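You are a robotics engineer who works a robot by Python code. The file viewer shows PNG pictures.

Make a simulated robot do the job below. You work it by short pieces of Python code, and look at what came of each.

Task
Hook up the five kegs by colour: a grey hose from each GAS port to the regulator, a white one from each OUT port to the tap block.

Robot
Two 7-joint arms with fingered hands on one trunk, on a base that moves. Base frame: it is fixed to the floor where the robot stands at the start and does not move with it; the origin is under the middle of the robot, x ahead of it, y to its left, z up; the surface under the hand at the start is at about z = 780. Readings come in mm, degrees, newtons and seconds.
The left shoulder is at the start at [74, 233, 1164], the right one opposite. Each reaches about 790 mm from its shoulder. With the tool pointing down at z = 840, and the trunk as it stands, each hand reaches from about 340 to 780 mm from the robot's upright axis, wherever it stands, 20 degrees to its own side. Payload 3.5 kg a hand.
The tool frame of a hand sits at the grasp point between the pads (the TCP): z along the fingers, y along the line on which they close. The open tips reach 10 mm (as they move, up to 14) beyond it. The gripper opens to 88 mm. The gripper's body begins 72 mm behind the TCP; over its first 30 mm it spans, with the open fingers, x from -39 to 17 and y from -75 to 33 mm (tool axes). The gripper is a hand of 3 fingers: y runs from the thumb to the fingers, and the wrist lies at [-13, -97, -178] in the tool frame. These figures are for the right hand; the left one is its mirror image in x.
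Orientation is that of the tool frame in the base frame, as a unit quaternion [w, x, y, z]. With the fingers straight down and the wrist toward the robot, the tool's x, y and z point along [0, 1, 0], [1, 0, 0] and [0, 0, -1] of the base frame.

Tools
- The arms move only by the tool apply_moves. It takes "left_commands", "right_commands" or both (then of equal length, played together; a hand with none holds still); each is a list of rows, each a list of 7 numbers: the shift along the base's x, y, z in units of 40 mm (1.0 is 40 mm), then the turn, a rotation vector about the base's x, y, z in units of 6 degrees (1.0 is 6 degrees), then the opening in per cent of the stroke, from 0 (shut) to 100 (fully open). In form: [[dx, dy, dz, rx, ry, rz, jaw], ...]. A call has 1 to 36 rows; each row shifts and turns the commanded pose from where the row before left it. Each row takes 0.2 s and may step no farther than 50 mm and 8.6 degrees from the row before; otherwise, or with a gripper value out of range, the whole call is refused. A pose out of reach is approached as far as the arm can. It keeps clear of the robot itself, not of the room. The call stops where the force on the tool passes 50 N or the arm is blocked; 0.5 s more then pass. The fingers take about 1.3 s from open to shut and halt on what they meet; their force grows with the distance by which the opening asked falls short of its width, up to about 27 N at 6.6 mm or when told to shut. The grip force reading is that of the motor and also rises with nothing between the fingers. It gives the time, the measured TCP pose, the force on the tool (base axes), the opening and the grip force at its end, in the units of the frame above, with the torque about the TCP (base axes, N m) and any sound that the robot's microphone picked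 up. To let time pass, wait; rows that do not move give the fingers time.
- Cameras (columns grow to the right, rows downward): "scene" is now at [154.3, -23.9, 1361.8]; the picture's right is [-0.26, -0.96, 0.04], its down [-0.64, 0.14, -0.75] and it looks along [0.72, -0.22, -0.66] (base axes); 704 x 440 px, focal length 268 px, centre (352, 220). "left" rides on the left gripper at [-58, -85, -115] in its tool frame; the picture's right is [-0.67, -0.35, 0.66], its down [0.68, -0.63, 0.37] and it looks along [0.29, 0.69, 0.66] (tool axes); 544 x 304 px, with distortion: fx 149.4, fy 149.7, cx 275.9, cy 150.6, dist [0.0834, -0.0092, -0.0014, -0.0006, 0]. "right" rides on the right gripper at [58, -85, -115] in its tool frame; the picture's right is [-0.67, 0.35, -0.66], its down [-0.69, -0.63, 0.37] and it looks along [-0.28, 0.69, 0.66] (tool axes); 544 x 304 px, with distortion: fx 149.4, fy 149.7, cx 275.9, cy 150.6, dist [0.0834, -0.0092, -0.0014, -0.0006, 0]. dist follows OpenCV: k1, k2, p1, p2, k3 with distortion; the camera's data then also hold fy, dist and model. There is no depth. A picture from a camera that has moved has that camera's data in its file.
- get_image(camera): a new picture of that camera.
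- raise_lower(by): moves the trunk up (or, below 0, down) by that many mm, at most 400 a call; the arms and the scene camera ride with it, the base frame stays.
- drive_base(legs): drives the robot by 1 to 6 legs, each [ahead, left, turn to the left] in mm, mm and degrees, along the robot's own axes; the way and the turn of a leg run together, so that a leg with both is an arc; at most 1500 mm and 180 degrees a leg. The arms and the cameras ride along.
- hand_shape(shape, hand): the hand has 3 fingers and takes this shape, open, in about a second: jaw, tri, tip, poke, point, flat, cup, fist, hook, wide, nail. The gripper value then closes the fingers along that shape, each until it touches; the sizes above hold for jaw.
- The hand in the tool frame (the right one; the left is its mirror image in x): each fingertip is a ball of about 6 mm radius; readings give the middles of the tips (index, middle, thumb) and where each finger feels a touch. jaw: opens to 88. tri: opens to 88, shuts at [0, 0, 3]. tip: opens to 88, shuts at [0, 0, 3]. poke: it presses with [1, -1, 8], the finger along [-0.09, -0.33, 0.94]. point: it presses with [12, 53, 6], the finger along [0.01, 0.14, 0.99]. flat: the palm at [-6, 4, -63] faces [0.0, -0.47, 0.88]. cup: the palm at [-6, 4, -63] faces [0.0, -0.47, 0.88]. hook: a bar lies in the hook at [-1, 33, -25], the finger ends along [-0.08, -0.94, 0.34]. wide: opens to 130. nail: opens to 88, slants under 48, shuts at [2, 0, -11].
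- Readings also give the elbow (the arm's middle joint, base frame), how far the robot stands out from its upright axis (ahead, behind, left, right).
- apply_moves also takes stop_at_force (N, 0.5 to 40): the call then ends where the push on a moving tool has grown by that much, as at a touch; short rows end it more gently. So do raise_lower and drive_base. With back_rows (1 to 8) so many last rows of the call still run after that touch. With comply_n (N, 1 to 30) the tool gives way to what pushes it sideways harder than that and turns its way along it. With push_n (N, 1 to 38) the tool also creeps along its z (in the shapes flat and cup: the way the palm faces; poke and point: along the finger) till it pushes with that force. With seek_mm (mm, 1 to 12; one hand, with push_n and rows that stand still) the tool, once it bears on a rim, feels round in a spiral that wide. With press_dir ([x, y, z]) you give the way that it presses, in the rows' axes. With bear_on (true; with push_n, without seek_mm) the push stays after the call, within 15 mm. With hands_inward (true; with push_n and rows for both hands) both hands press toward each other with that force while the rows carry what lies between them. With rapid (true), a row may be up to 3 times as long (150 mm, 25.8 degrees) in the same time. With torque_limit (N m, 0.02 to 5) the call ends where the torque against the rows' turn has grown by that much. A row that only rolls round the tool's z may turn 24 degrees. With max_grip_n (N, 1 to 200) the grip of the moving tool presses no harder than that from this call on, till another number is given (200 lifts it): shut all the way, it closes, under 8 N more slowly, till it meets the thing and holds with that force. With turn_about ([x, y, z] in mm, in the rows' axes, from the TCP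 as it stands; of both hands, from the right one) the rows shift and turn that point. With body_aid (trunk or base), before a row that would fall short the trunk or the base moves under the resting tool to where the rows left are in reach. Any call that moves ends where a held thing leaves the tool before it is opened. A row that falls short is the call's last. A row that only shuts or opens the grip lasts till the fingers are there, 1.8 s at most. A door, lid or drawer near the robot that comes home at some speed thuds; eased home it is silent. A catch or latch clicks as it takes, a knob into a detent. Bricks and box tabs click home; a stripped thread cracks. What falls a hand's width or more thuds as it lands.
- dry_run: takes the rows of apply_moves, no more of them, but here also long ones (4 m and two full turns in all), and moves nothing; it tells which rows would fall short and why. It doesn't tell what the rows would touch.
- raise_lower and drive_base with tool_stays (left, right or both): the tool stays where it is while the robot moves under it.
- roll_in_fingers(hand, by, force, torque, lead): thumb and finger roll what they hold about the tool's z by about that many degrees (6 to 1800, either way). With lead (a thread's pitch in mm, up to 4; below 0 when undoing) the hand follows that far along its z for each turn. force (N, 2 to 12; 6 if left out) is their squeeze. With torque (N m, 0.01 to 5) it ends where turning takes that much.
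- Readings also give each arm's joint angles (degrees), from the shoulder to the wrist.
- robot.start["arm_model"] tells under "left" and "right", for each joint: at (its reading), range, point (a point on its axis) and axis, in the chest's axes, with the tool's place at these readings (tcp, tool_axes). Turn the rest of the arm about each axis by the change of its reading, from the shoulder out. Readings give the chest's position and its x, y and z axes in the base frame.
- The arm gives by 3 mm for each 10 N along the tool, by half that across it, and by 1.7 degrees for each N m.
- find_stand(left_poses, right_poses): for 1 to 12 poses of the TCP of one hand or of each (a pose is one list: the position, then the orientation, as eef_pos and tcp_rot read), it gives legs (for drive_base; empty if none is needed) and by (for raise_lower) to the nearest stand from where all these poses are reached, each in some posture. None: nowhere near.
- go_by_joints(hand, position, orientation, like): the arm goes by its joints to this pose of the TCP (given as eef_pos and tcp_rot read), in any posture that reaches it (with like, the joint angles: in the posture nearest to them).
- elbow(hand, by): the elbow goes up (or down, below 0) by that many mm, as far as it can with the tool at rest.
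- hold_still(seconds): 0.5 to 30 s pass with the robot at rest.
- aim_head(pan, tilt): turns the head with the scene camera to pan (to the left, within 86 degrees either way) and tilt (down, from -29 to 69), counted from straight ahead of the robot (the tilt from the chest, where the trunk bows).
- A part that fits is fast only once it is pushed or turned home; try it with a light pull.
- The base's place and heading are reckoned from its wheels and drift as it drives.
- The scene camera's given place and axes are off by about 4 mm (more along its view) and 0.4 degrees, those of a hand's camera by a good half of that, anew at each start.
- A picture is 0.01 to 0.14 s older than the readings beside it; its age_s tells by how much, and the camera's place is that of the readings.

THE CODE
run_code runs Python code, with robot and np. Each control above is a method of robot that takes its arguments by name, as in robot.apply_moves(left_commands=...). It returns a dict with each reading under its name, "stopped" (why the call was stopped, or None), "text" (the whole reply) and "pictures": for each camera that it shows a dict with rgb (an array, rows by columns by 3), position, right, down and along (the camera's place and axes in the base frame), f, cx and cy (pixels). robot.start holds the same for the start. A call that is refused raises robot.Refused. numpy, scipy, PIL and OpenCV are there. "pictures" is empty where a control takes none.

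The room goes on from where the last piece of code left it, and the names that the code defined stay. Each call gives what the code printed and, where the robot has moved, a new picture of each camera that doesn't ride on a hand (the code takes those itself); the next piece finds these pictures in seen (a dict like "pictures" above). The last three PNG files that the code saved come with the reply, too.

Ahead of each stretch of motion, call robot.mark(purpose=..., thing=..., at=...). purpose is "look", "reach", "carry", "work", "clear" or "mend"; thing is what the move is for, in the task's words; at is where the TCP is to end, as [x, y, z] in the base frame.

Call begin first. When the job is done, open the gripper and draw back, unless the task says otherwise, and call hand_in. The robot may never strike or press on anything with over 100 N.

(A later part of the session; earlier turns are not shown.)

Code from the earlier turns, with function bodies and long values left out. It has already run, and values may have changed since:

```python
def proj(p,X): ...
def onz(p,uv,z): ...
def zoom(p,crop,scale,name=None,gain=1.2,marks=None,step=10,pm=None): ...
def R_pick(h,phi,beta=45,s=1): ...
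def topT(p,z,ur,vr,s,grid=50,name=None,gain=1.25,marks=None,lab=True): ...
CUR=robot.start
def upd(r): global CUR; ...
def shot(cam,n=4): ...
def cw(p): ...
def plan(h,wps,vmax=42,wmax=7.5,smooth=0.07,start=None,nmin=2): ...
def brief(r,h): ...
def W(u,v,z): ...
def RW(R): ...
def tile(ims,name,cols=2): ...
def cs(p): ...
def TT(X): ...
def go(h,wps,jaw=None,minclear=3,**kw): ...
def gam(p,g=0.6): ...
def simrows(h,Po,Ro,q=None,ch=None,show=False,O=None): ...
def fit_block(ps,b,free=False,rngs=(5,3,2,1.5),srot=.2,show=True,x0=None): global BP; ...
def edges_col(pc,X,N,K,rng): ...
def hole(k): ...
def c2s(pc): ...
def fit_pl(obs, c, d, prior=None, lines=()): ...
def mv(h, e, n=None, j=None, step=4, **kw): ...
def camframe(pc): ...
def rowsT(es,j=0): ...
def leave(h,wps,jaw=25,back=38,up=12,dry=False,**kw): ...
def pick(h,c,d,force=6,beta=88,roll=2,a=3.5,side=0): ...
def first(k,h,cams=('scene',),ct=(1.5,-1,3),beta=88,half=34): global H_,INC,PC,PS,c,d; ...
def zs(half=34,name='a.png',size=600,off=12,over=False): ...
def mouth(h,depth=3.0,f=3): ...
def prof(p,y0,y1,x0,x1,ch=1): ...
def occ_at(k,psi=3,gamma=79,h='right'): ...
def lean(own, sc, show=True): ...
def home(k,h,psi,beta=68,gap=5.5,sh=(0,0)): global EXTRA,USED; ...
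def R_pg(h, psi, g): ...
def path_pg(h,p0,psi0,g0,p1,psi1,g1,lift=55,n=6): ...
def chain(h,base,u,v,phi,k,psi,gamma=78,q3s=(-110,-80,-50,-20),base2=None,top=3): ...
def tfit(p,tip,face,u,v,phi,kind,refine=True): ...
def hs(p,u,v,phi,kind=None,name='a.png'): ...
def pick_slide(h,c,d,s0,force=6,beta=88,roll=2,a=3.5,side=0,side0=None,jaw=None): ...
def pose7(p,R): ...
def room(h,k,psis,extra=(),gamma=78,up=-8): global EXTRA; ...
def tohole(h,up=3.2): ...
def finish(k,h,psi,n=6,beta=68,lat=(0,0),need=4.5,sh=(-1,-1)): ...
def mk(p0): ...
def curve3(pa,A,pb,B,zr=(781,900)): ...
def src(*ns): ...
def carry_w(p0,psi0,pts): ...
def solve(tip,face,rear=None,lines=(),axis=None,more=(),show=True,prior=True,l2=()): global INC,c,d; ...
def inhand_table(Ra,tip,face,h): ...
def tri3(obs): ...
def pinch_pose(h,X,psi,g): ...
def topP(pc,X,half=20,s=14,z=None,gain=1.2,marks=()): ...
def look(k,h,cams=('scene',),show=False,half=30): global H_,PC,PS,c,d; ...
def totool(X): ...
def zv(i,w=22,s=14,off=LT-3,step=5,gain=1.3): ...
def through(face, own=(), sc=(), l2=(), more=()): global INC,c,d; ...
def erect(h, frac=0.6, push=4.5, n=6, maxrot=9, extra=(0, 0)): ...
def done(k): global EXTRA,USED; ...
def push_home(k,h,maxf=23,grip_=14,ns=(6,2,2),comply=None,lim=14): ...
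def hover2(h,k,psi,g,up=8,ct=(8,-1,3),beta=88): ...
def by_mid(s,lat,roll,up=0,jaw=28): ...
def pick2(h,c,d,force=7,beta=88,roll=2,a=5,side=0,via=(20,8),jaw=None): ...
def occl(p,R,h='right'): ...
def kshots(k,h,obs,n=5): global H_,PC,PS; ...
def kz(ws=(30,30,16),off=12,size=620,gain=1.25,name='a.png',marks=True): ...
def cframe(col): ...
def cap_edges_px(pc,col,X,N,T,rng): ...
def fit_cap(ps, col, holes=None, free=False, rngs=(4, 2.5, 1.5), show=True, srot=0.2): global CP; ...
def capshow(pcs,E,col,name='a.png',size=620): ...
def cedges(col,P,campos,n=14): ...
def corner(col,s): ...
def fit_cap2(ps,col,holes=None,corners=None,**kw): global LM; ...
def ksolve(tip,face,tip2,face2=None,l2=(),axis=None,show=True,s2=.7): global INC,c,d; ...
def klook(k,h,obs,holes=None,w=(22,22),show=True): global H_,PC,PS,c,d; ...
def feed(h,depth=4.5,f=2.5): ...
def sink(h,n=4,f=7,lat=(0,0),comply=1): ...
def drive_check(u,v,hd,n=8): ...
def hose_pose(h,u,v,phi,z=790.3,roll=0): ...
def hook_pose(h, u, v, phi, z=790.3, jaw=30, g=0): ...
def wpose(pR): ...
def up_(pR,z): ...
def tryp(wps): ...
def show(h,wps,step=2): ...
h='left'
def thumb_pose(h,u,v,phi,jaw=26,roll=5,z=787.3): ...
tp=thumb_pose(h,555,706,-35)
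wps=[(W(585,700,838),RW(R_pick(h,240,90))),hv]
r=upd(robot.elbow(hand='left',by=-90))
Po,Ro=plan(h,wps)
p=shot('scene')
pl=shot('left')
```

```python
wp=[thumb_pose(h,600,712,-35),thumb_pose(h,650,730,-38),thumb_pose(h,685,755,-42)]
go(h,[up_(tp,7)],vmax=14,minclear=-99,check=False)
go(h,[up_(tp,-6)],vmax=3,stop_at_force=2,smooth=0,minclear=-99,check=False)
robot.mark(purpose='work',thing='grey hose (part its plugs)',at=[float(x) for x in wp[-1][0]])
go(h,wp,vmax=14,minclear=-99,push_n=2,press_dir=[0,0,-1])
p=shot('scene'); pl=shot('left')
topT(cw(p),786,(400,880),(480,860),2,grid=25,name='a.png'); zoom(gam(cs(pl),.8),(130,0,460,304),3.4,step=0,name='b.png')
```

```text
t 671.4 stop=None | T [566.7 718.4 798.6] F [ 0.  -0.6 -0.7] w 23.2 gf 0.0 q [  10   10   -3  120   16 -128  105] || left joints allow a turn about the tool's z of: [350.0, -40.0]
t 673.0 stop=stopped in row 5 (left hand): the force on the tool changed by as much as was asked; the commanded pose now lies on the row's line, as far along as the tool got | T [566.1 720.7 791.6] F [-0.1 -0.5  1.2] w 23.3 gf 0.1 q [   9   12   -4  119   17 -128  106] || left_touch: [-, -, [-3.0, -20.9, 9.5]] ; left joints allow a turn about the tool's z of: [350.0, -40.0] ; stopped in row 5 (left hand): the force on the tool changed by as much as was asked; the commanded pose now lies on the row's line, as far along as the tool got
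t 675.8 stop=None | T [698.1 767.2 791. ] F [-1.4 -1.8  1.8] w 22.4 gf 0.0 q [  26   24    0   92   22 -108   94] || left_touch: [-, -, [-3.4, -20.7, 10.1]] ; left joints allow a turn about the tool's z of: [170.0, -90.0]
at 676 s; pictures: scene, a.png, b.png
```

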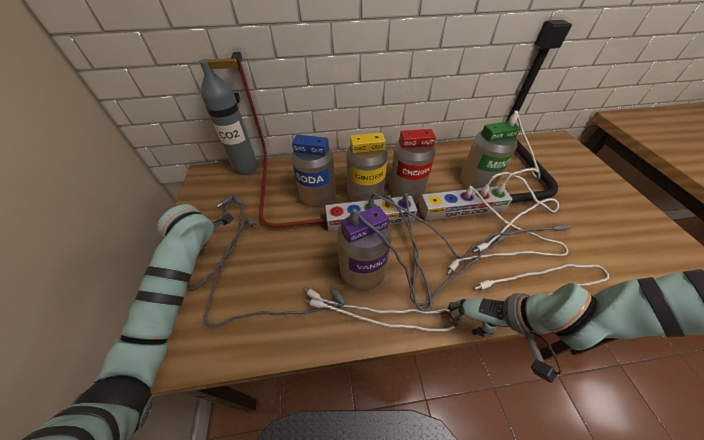

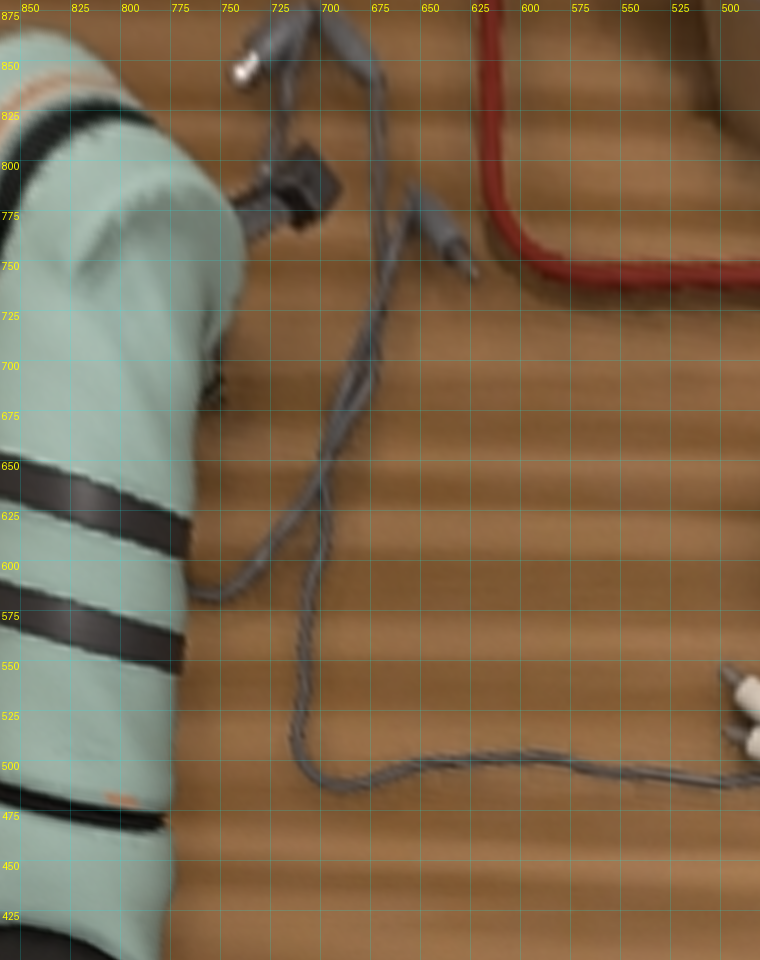

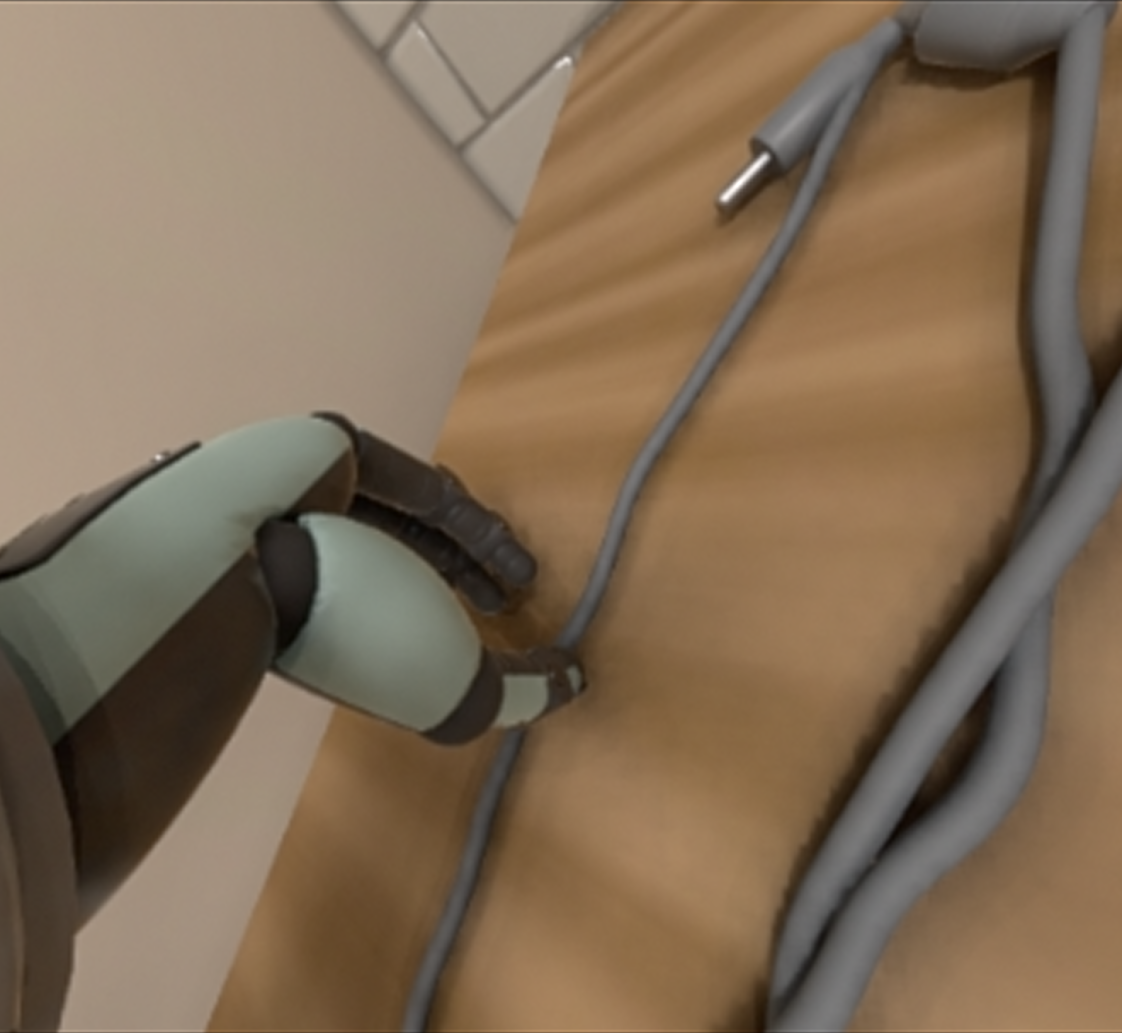

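```python
def flat_pose(h,u,v,phi,z=790.3): return W(u,v,z),RW(R_pick(h,phi,90))
pl_=cs(pl); X=onz(pl_,(130+575/3.4,630/3.4),784); print(TT(X))
robot.mark(purpose='mend',thing='grey hose (bring its plugs back in reach)',at=[float(x) for x in W(560,775,790)])
t=TT(X); go(h,[flat_pose(h,t[0]+2,t[1]+3,-42,z=790.8)],jaw=0,nmin=4,minclear=-99,check=False,push_n=2,press_dir=[0,0,-1],max_grip_n=8)
r=upd(robot.apply_moves(left_commands=[[0,0,0,0,0,0,0]]*2,push_n=2,press_dir=[0,0,-1])); brief(r,h); print(CUR['left_fingertips'])
pl=shot('left'); zoom(gam(cs(pl),.8),(130,0,460,304),3.4,step=0,name='b.png')
```

```text
[695.3 755.5 784. ]
t 677.1 stop=None | T [695.9 760.1 792.1] F [-0.7 -0.7  0.6] w 6.6 gf 0.1 q [  28   23    2   91   27 -111   92] || left joints allow a turn about the tool's z of: [160.0, -90.0]
t 678.1 stop=None | T [694.9 759.  793.5] F [-1.2  0.6  4.6] w 0.1 gf 7.6 q [  28   23    3   91   27 -112   92] || left_mean force: [-0.34, -0.14, 3.36] ; right_mean force: [-0.33, -0.32, 1.3] ; left joints allow a turn about the tool's z of: [160.0, -90.0]
[[-6.3, -0.8, 3.0], [8.6, 1.6, 4.2], [0.4, -3.5, 4.1]]
at 678 s; pictures: scene, b.png
```

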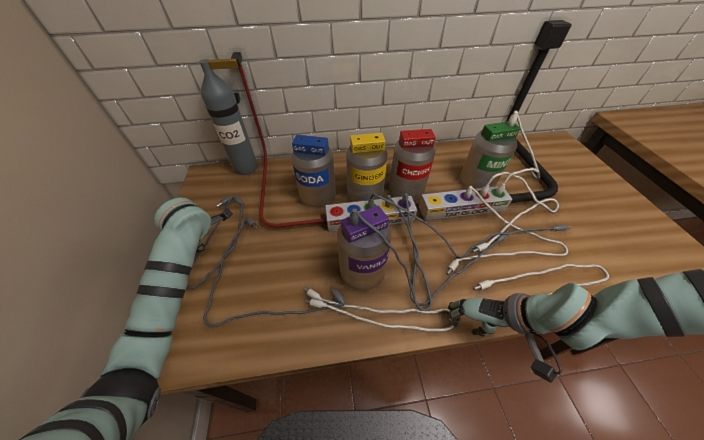

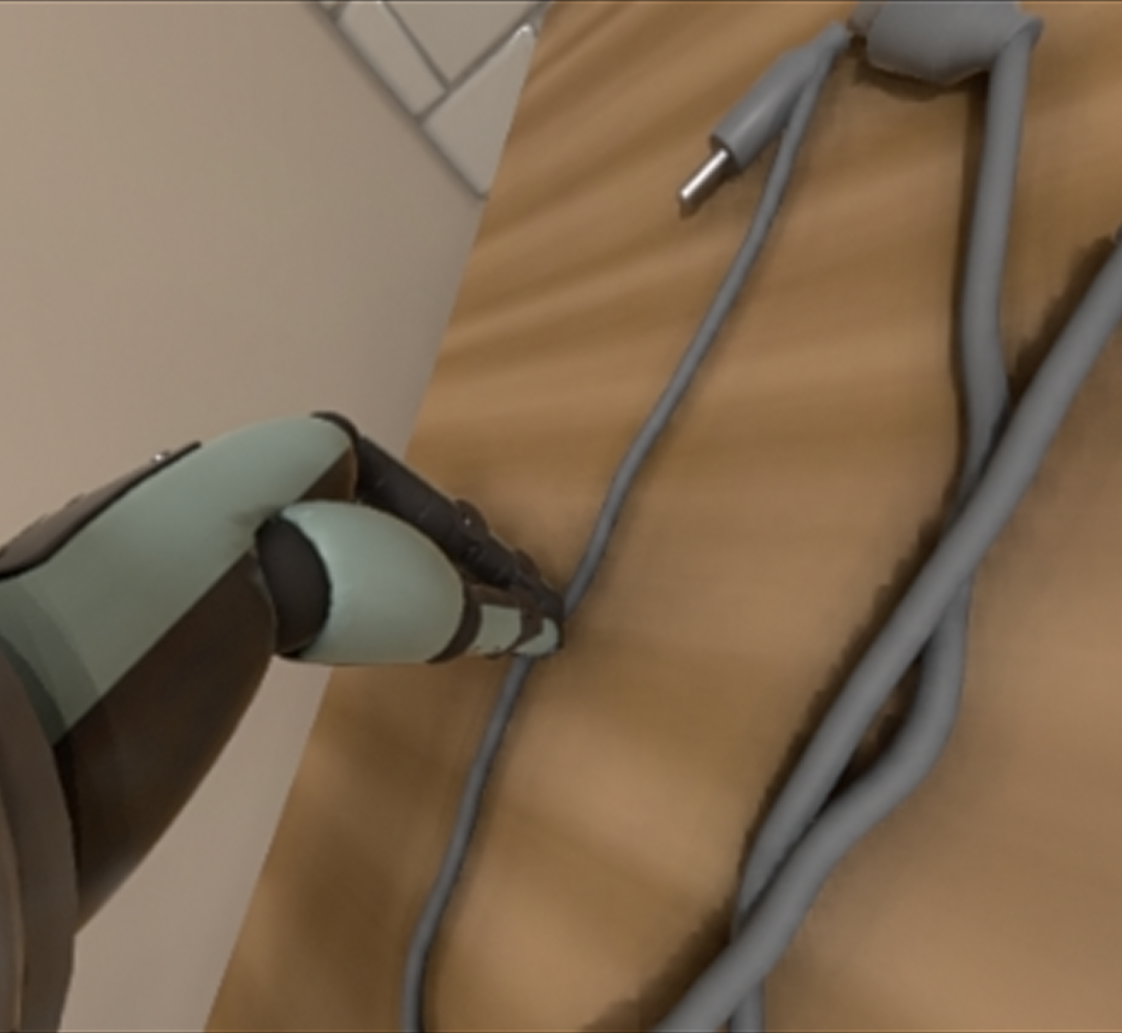

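```python
go(h,[flat_pose(h,625,777,-42,z=793.3)],vmax=12,minclear=-99,push_n=2,press_dir=[0,0,-1])
p=shot('scene'); pl=shot('left')
topT(cw(p),786,(400,900),(480,860),2,grid=25,name='a.png'); zoom(gam(cs(pl),.8),(130,0,460,304),3.4,step=0,name='b.png')
```

```text
t 680.3 stop=None | T [627.1 777.7 793.8] F [-0.  -0.5  1.3] w 0.1 gf 8.1 q [  16   20    7  108   28 -117   91] || left joints allow a turn about the tool's z of: [310.0, -110.0]
at 680 s; pictures: scene, a.png, b.png
```

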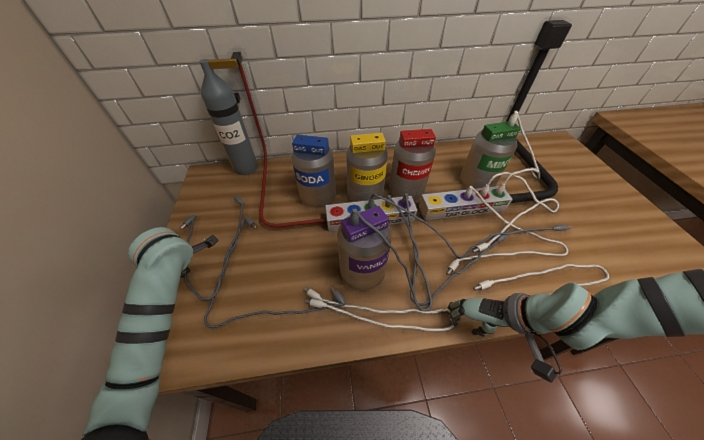

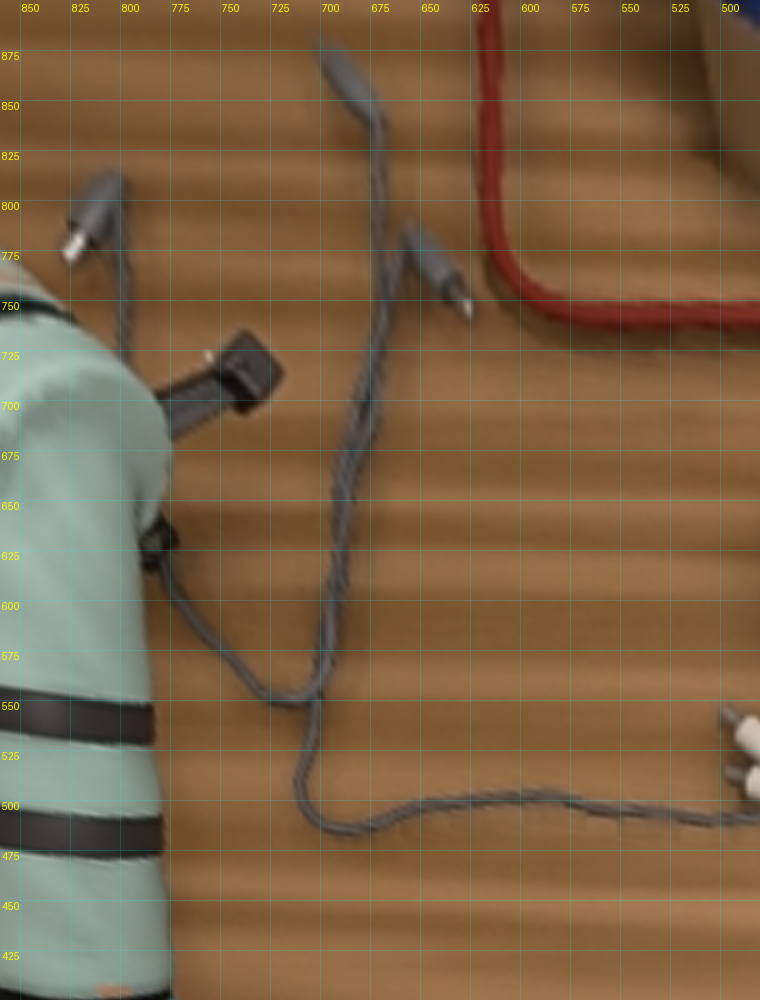

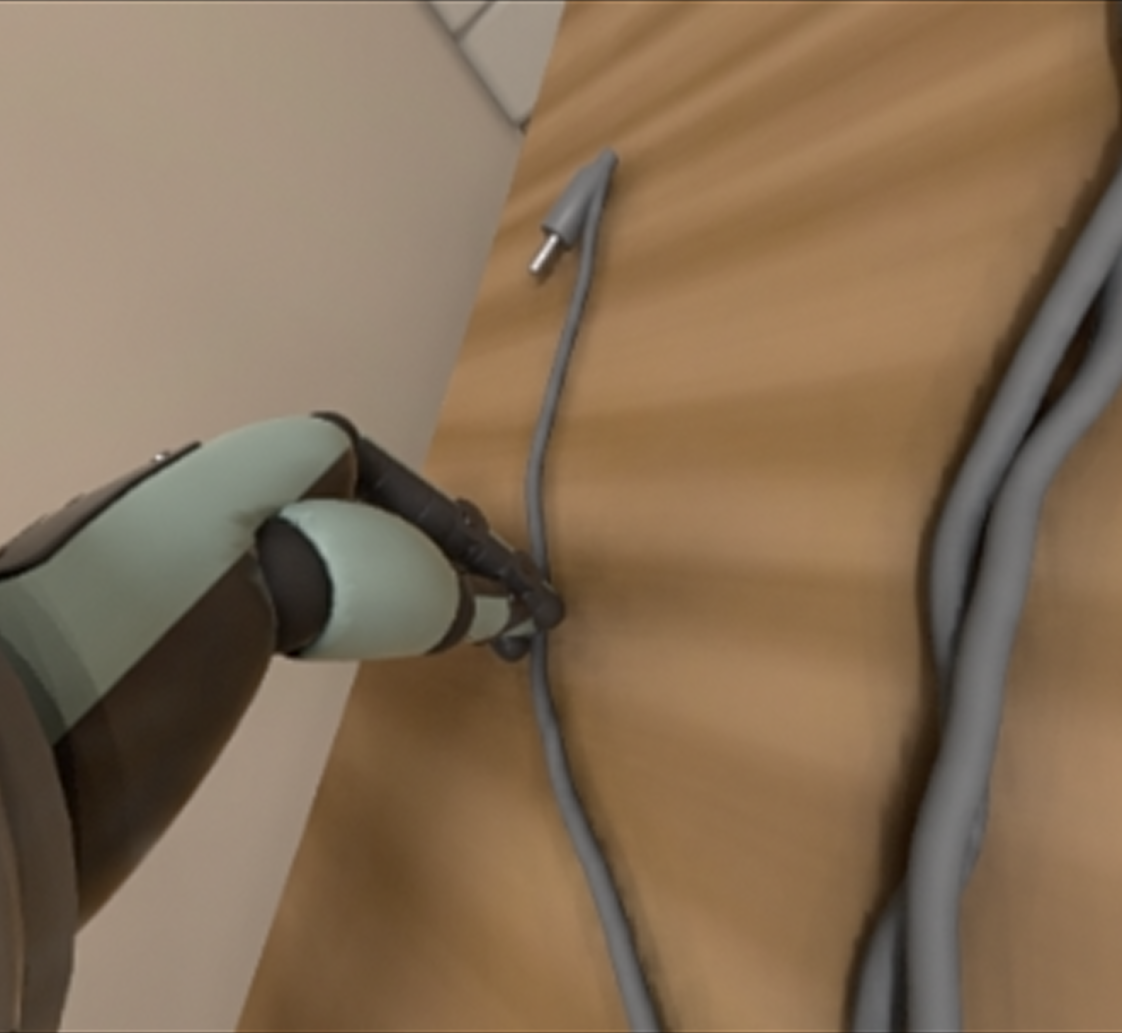

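```python
wp=[flat_pose(h,595,750,-38,z=793.6),flat_pose(h,520,742,-30,z=793.6)]
robot.mark(purpose='mend',thing='grey hose (bring its plugs back in reach)',at=[float(x) for x in wp[-1][0]])
go(h,wp,vmax=12,minclear=-99,push_n=2,press_dir=[0,0,-1])
p=shot('scene'); pl=shot('left')
topT(cw(p),786,(400,900),(480,860),2,grid=25,name='a.png'); zoom(gam(cs(pl),.8),(130,0,460,304),3.4,step=0,name='b.png')
```

```text
t 683.2 stop=None | T [520.1 740.8 793.2] F [ 2.8 -0.1  3.1] w 0.1 gf 8.1 q [   3    4    5  127   17 -129  100] || left joints allow a turn about the tool's z of: [340.0, -30.0]
at 683 s; pictures: scene, a.png, b.png
```

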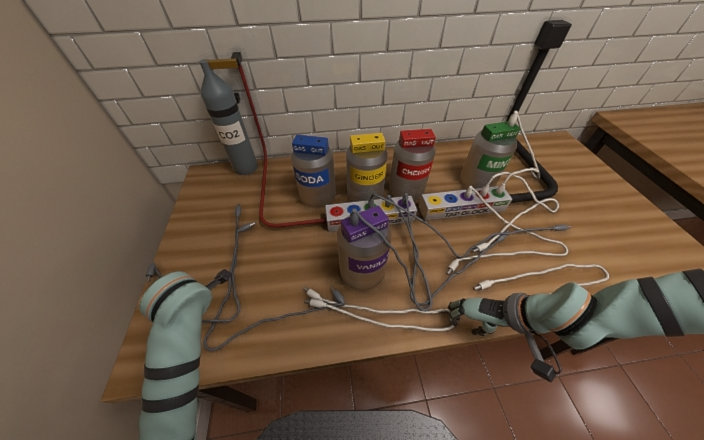

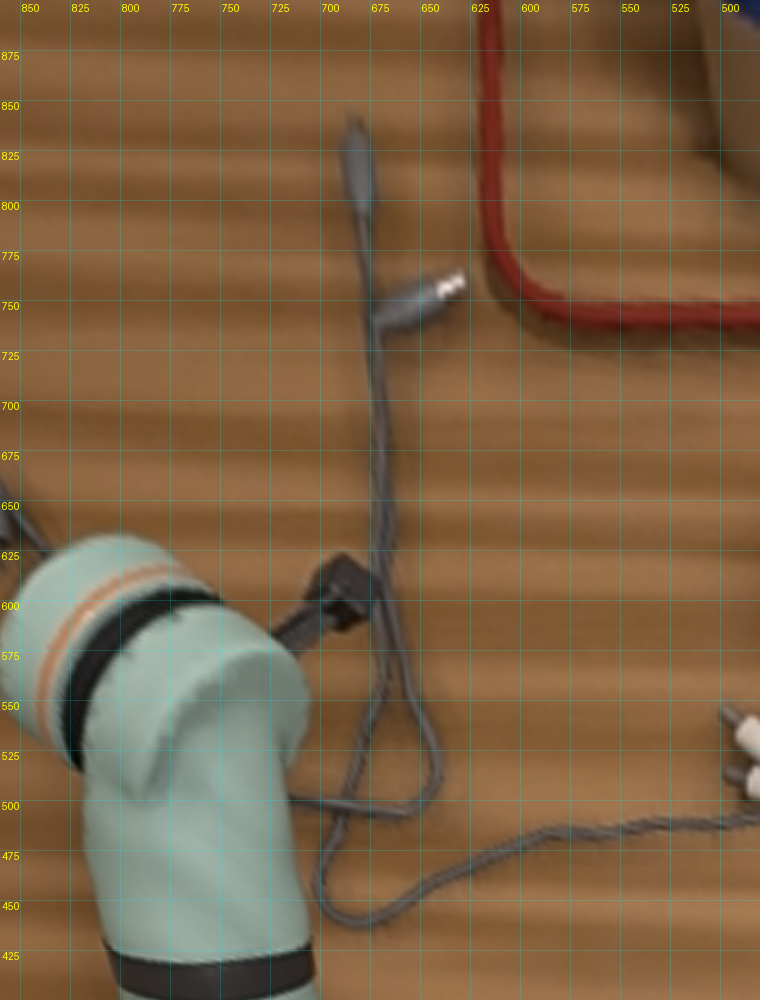

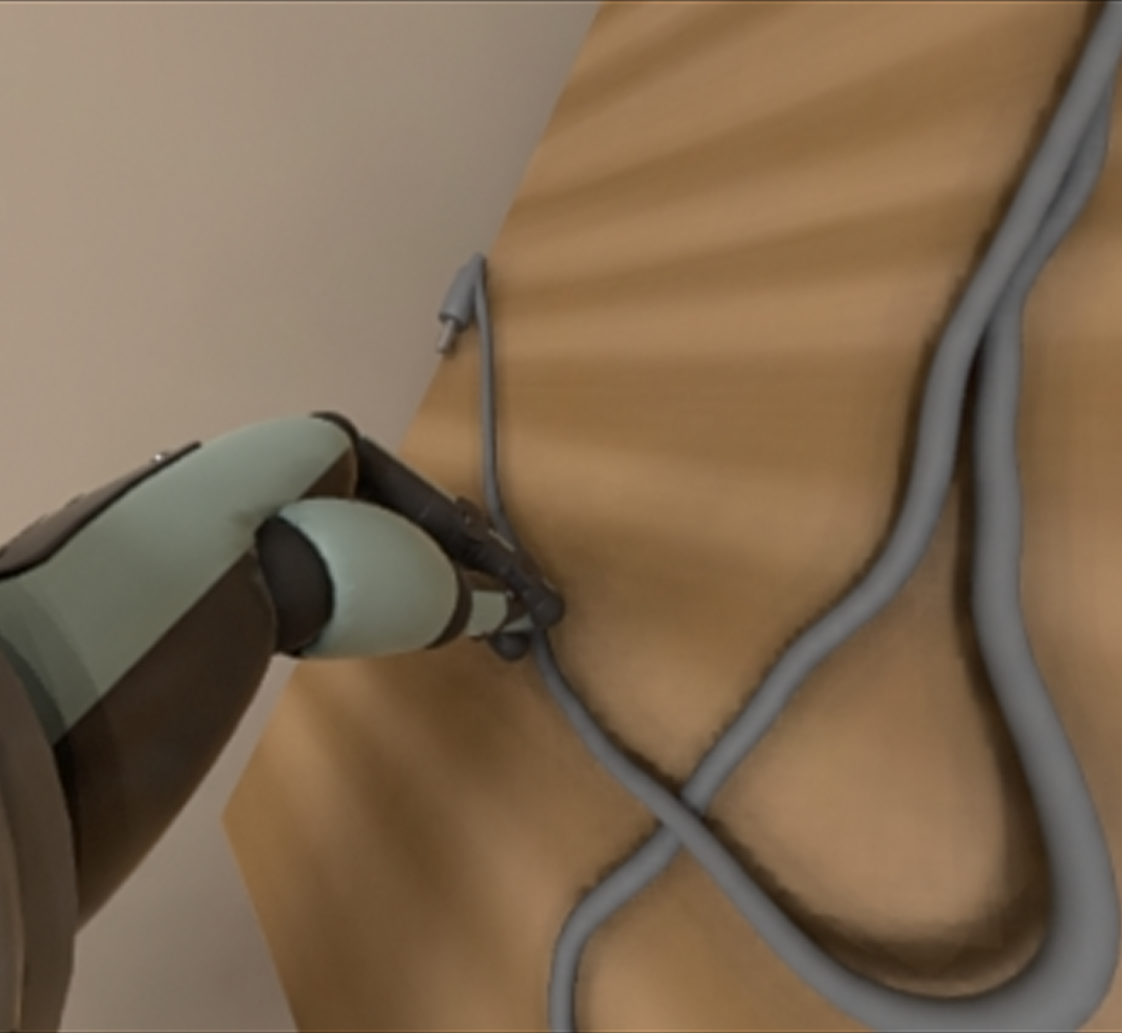

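```python
wp=[flat_pose(h,530,720,-30,z=793.3),flat_pose(h,570,708,-33,z=793.3)]
robot.mark(purpose='mend',thing='grey hose (plug away from the table edge)',at=[float(x) for x in wp[-1][0]])
go(h,wp,vmax=10,minclear=-99,push_n=2,press_dir=[0,0,-1])
p=shot('scene'); pl=shot('left')
topT(cw(p),786,(400,900),(480,880),2,grid=25,name='a.png'); zoom(gam(cs(pl),.8),(130,0,460,304),3.4,step=0,name='b.png')
```

```text
t 685.6 stop=None | T [568.5 709.4 793.2] F [-0.6  0.7  1.7] w 0.1 gf 8.0 q [  12    2    4  118   14 -128   99] || left joints allow a turn about the tool's z of: [340.0, -30.0]
at 686 s; pictures: scene, a.png, b.png
```

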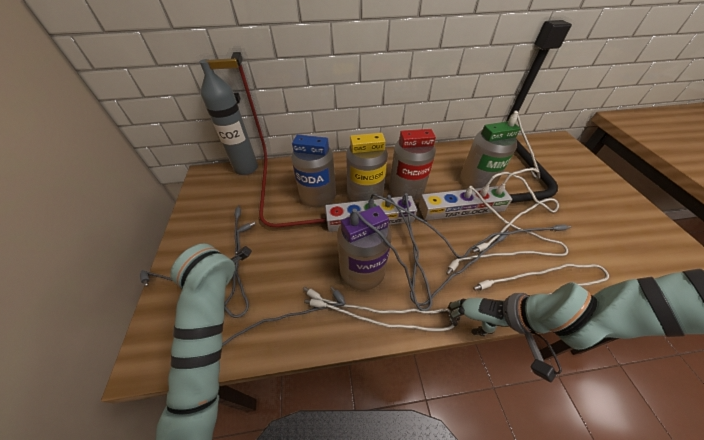

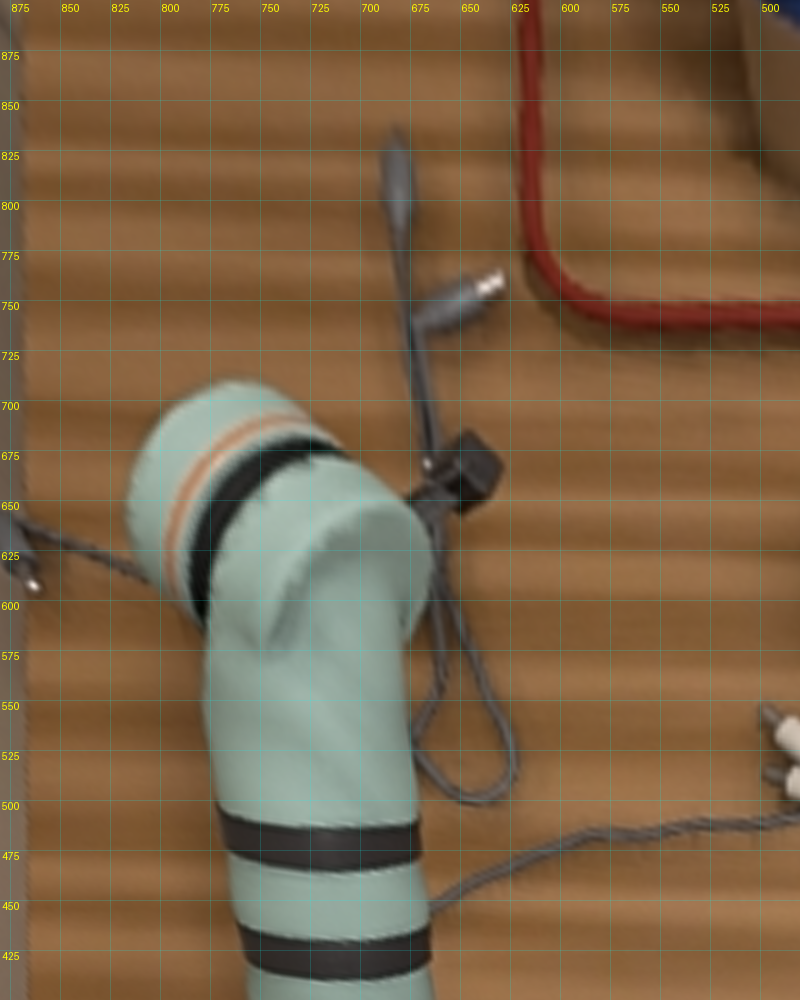

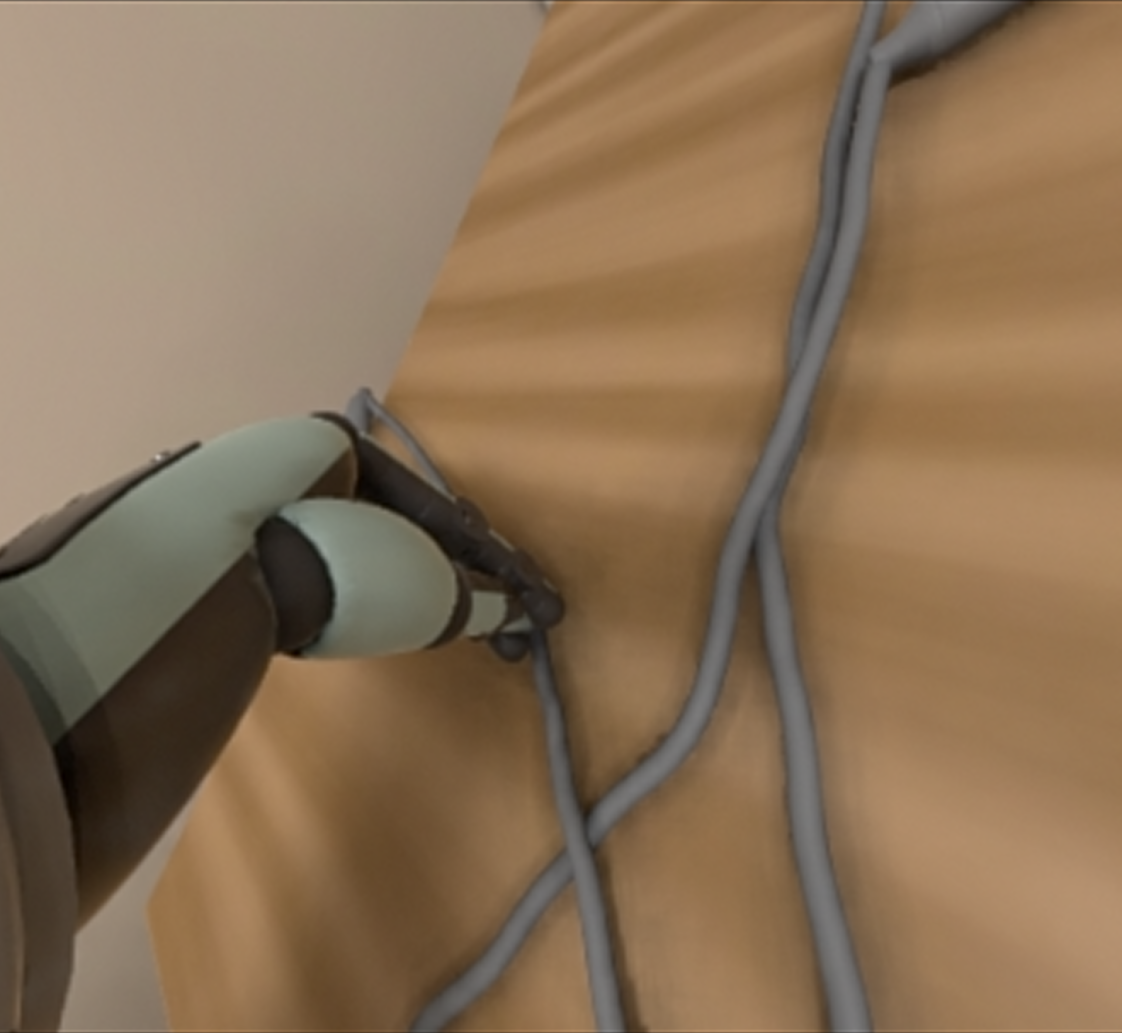

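```python
p=shot('scene',8); pr=shot('right',8); X=W(625,872,786)
x,y=proj(cs(p),X)[0]; a=zoom(cs(p),(x-30,y-30,x+30,y+30),12,step=0)
x,y=proj(cs(pl),X)[0]; b=zoom(cs(pl),(x-30,y-30,x+30,y+30),12,step=0)
x,y=proj(cs(pr),X)[0]; print(x,y)
tile([a,b],'a.png')
```

```text
279.79228626417483 -35.97379337682608
at 686 s; pictures: a.png
```

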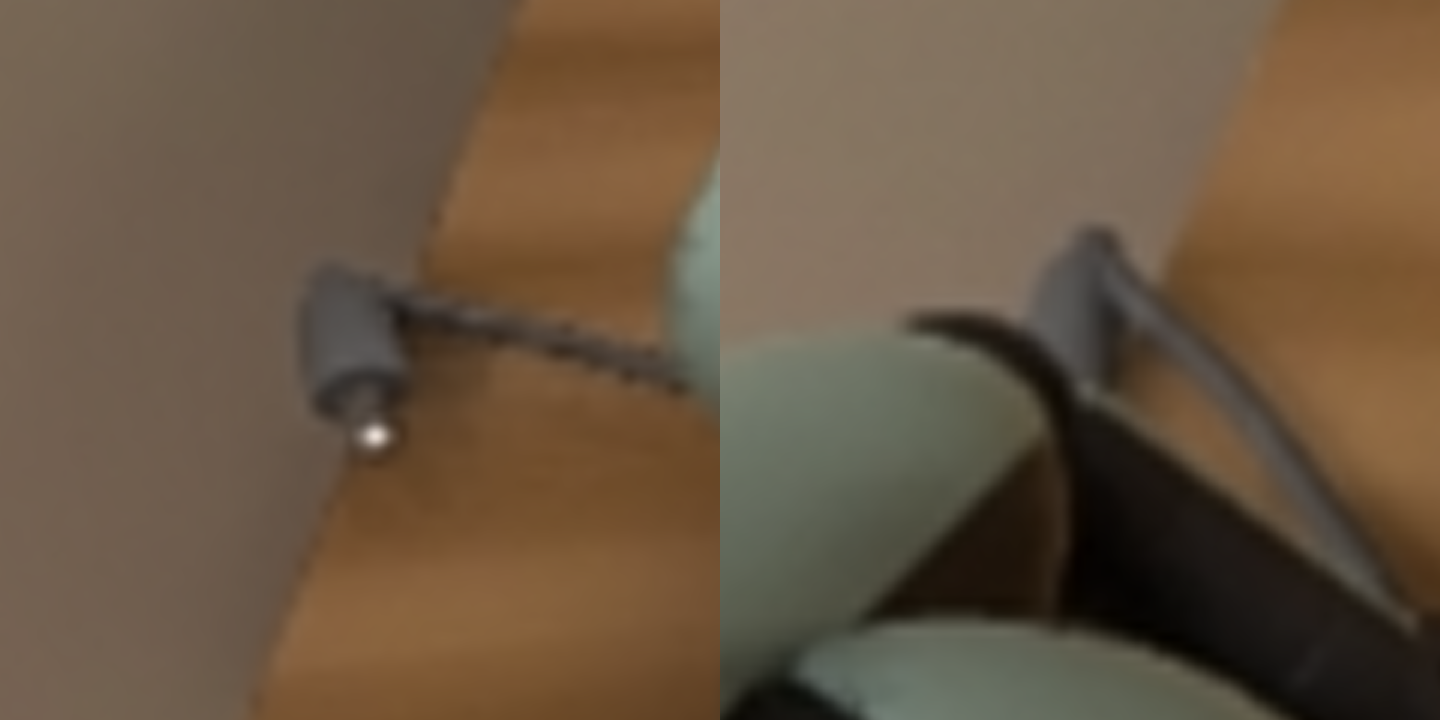

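```python
wp=[flat_pose(h,548,630,-38,z=793.2)]
robot.mark(purpose='mend',thing='grey hose (plug away from the table edge)',at=[float(x) for x in wp[-1][0]])
go(h,wp,vmax=10,minclear=-99,push_n=3,press_dir=[0,0,-1])
p=shot('scene'); pl=shot('left')
topT(cw(p),786,(400,900),(400,880),2,grid=25,name='a.png'); zoom(gam(cs(pl),.8),(130,0,460,304),3.4,step=0,name='b.png')
```

```text
t 688.0 stop=None | T [548.8 629.7 792.4] F [0.7 2.3 2.8] w 0.1 gf 8.0 q [  10   -5   -8  119    6 -129  101] || left joints allow a turn about the tool's z of: [360.0, 0.0]
at 688 s; pictures: scene, a.png, b.png
```

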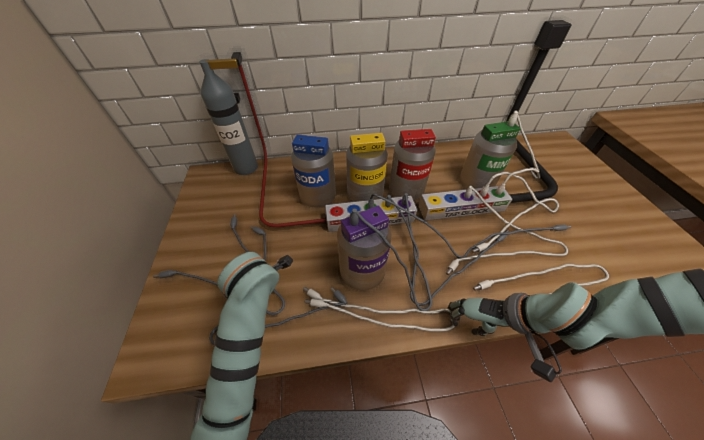

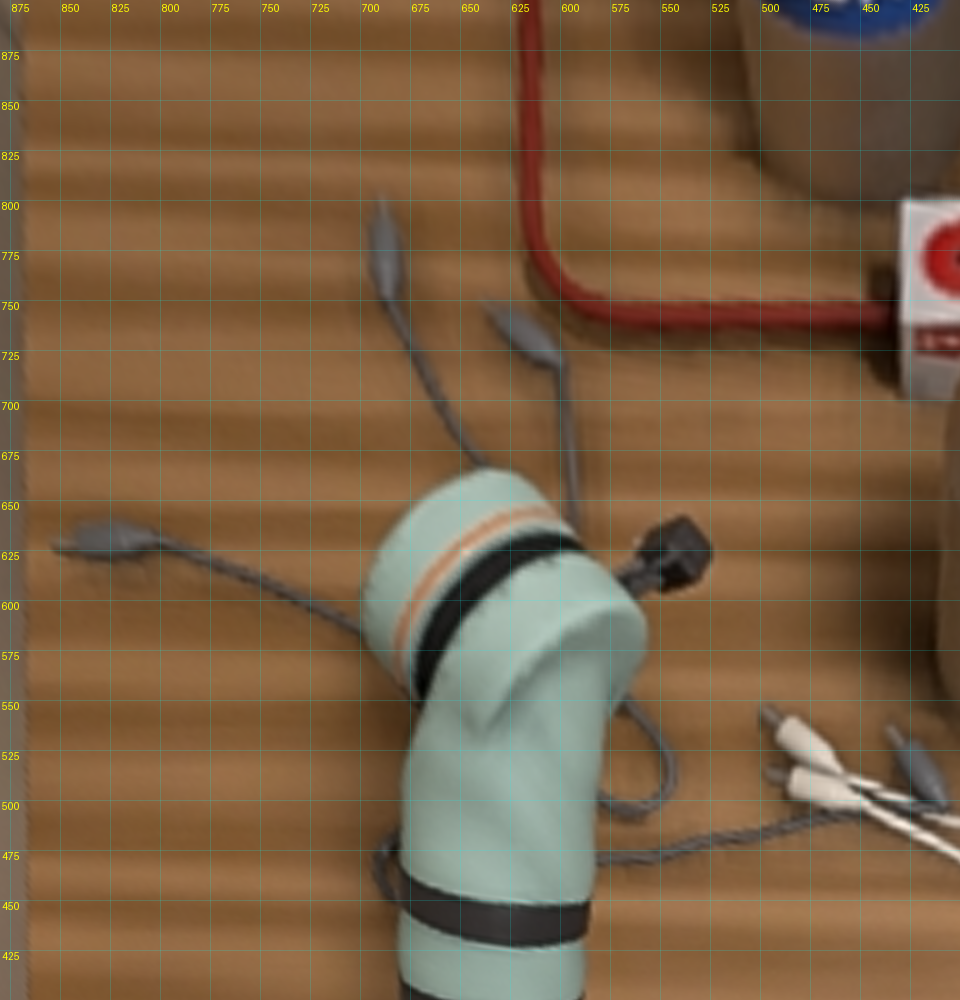

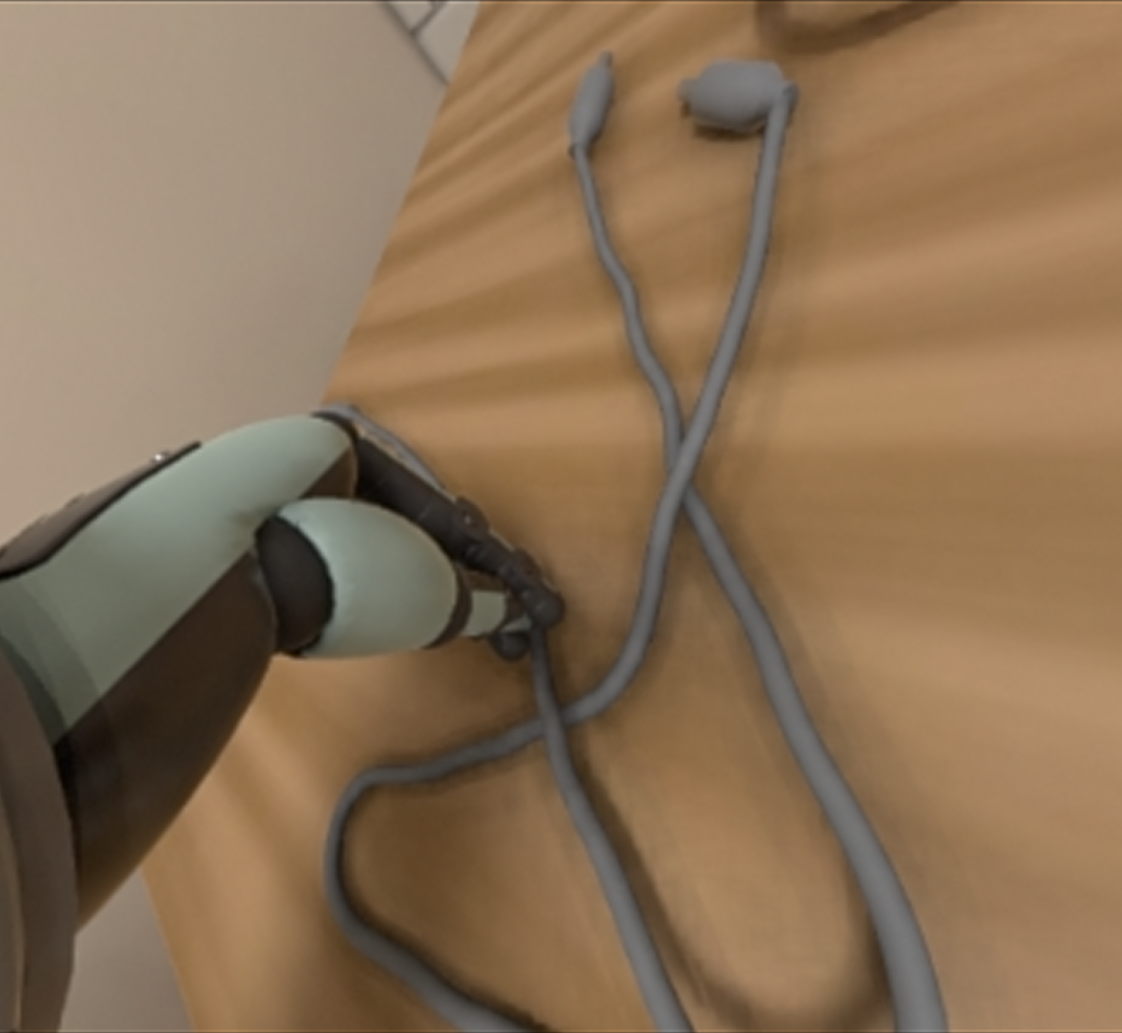

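```python
for (u,v,phi,k_) in ((630,823,97,'Rblue'),(772,688,3,'Rblue'),(735,620,58,'Rred'),(650,600,58,'Rred'),(650,600,30,'Rred')):
    chain('left',(115,440,-8),u,v,phi,k_,-32,q3s=(20,0,-20,-40,-60,-80,-100),top=3)
```

```text
left (115, 440, -8) (630, 823, 97) Rblue -32 8
    m45 51 [75, 59, -100, 48, -98, 116, -26] [49, 30, -49, 75, -59, 22, 14] (14, 'purple', 5)
    m36 51 [66, 59, -80, 48, -118, 126, -29] [41, 18, -27, 75, -95, 39, 22] (14, 'purple', 5)
    m20 51 [59, 56, -60, 48, -140, 138, -36] [36, -3, 3, 74, -130, 67, 9] (14, 'purple', 5)
left (115, 440, -8) (772, 688, 3) Rblue -32 7
    m28 -215 [62, 7, 20, 39, -3, -117, 137] [60, 37, -69, 76, 3, 15, -30] (14, 'purple', 5)
    m25 -215 [61, 14, 0, 39, 21, -122, 146] [56, 35, -62, 75, -20, 15, -12] (14, 'purple', 5)
    m17 -215 [62, 21, -20, 39, 43, -125, 155] [54, 34, -58, 75, -35, 17, -1] (14, 'purple', 5)
left (115, 440, -8) (735, 620, 58) Rred -32 0
left (115, 440, -8) (650, 600, 58) Rred -32 6
    m37 90 [84, 34, -100, 54, -114, 120, -30] [41, 30, -35, 79, -78, 34, 17] (27, 'reg', 0)
    m22 90 [76, 34, -80, 54, -140, 136, -38] [33, 5, 0, 78, -122, 66, 11] (27, 'reg', 0)
    m3 90 [68, 31, -60, 54, 140, -157, -101] [34, 15, -13, 78, 102, -53, -135] (27, 'reg', 0)
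left (115, 440, -8) (650, 600, 30) Rred -32 2
    m26 118 [85, 36, -100, 68, -128, 119, -42] [38, 26, -29, 78, -86, 39, 19] (27, 'reg', 0)
    m7 118 [75, 36, -80, 68, -156, 138, -55] [34, -4, 12, 78, -135, 77, 3] (27, 'reg', 0)
at 688 s; pictures: none, as the robot has not moved
```

```python
wp=[flat_pose(h,492,640,-32,z=792.6)]
robot.mark(purpose='work',thing='grey hoses (draw the plug clear of the pipe)',at=[float(x) for x in wp[-1][0]])
go(h,wp,vmax=10,minclear=-99,push_n=3,press_dir=[0,0,-1])
p=shot('scene'); pl=shot('left')
topT(cw(p),786,(380,900),(400,880),2,grid=25,name='a.png'); zoom(gam(cs(pl),.8),(130,0,460,304),3.4,step=0,name='b.png')
```

```text
t 689.9 stop=None | T [492.7 638.2 792. ] F [1.9 0.2 2.6] w 0.1 gf 7.9 q [   0   -8  -11  128    1 -131  103] || left joints allow a turn about the tool's z of: [360.0, 0.0]
at 690 s; pictures: scene, a.png, b.png
```

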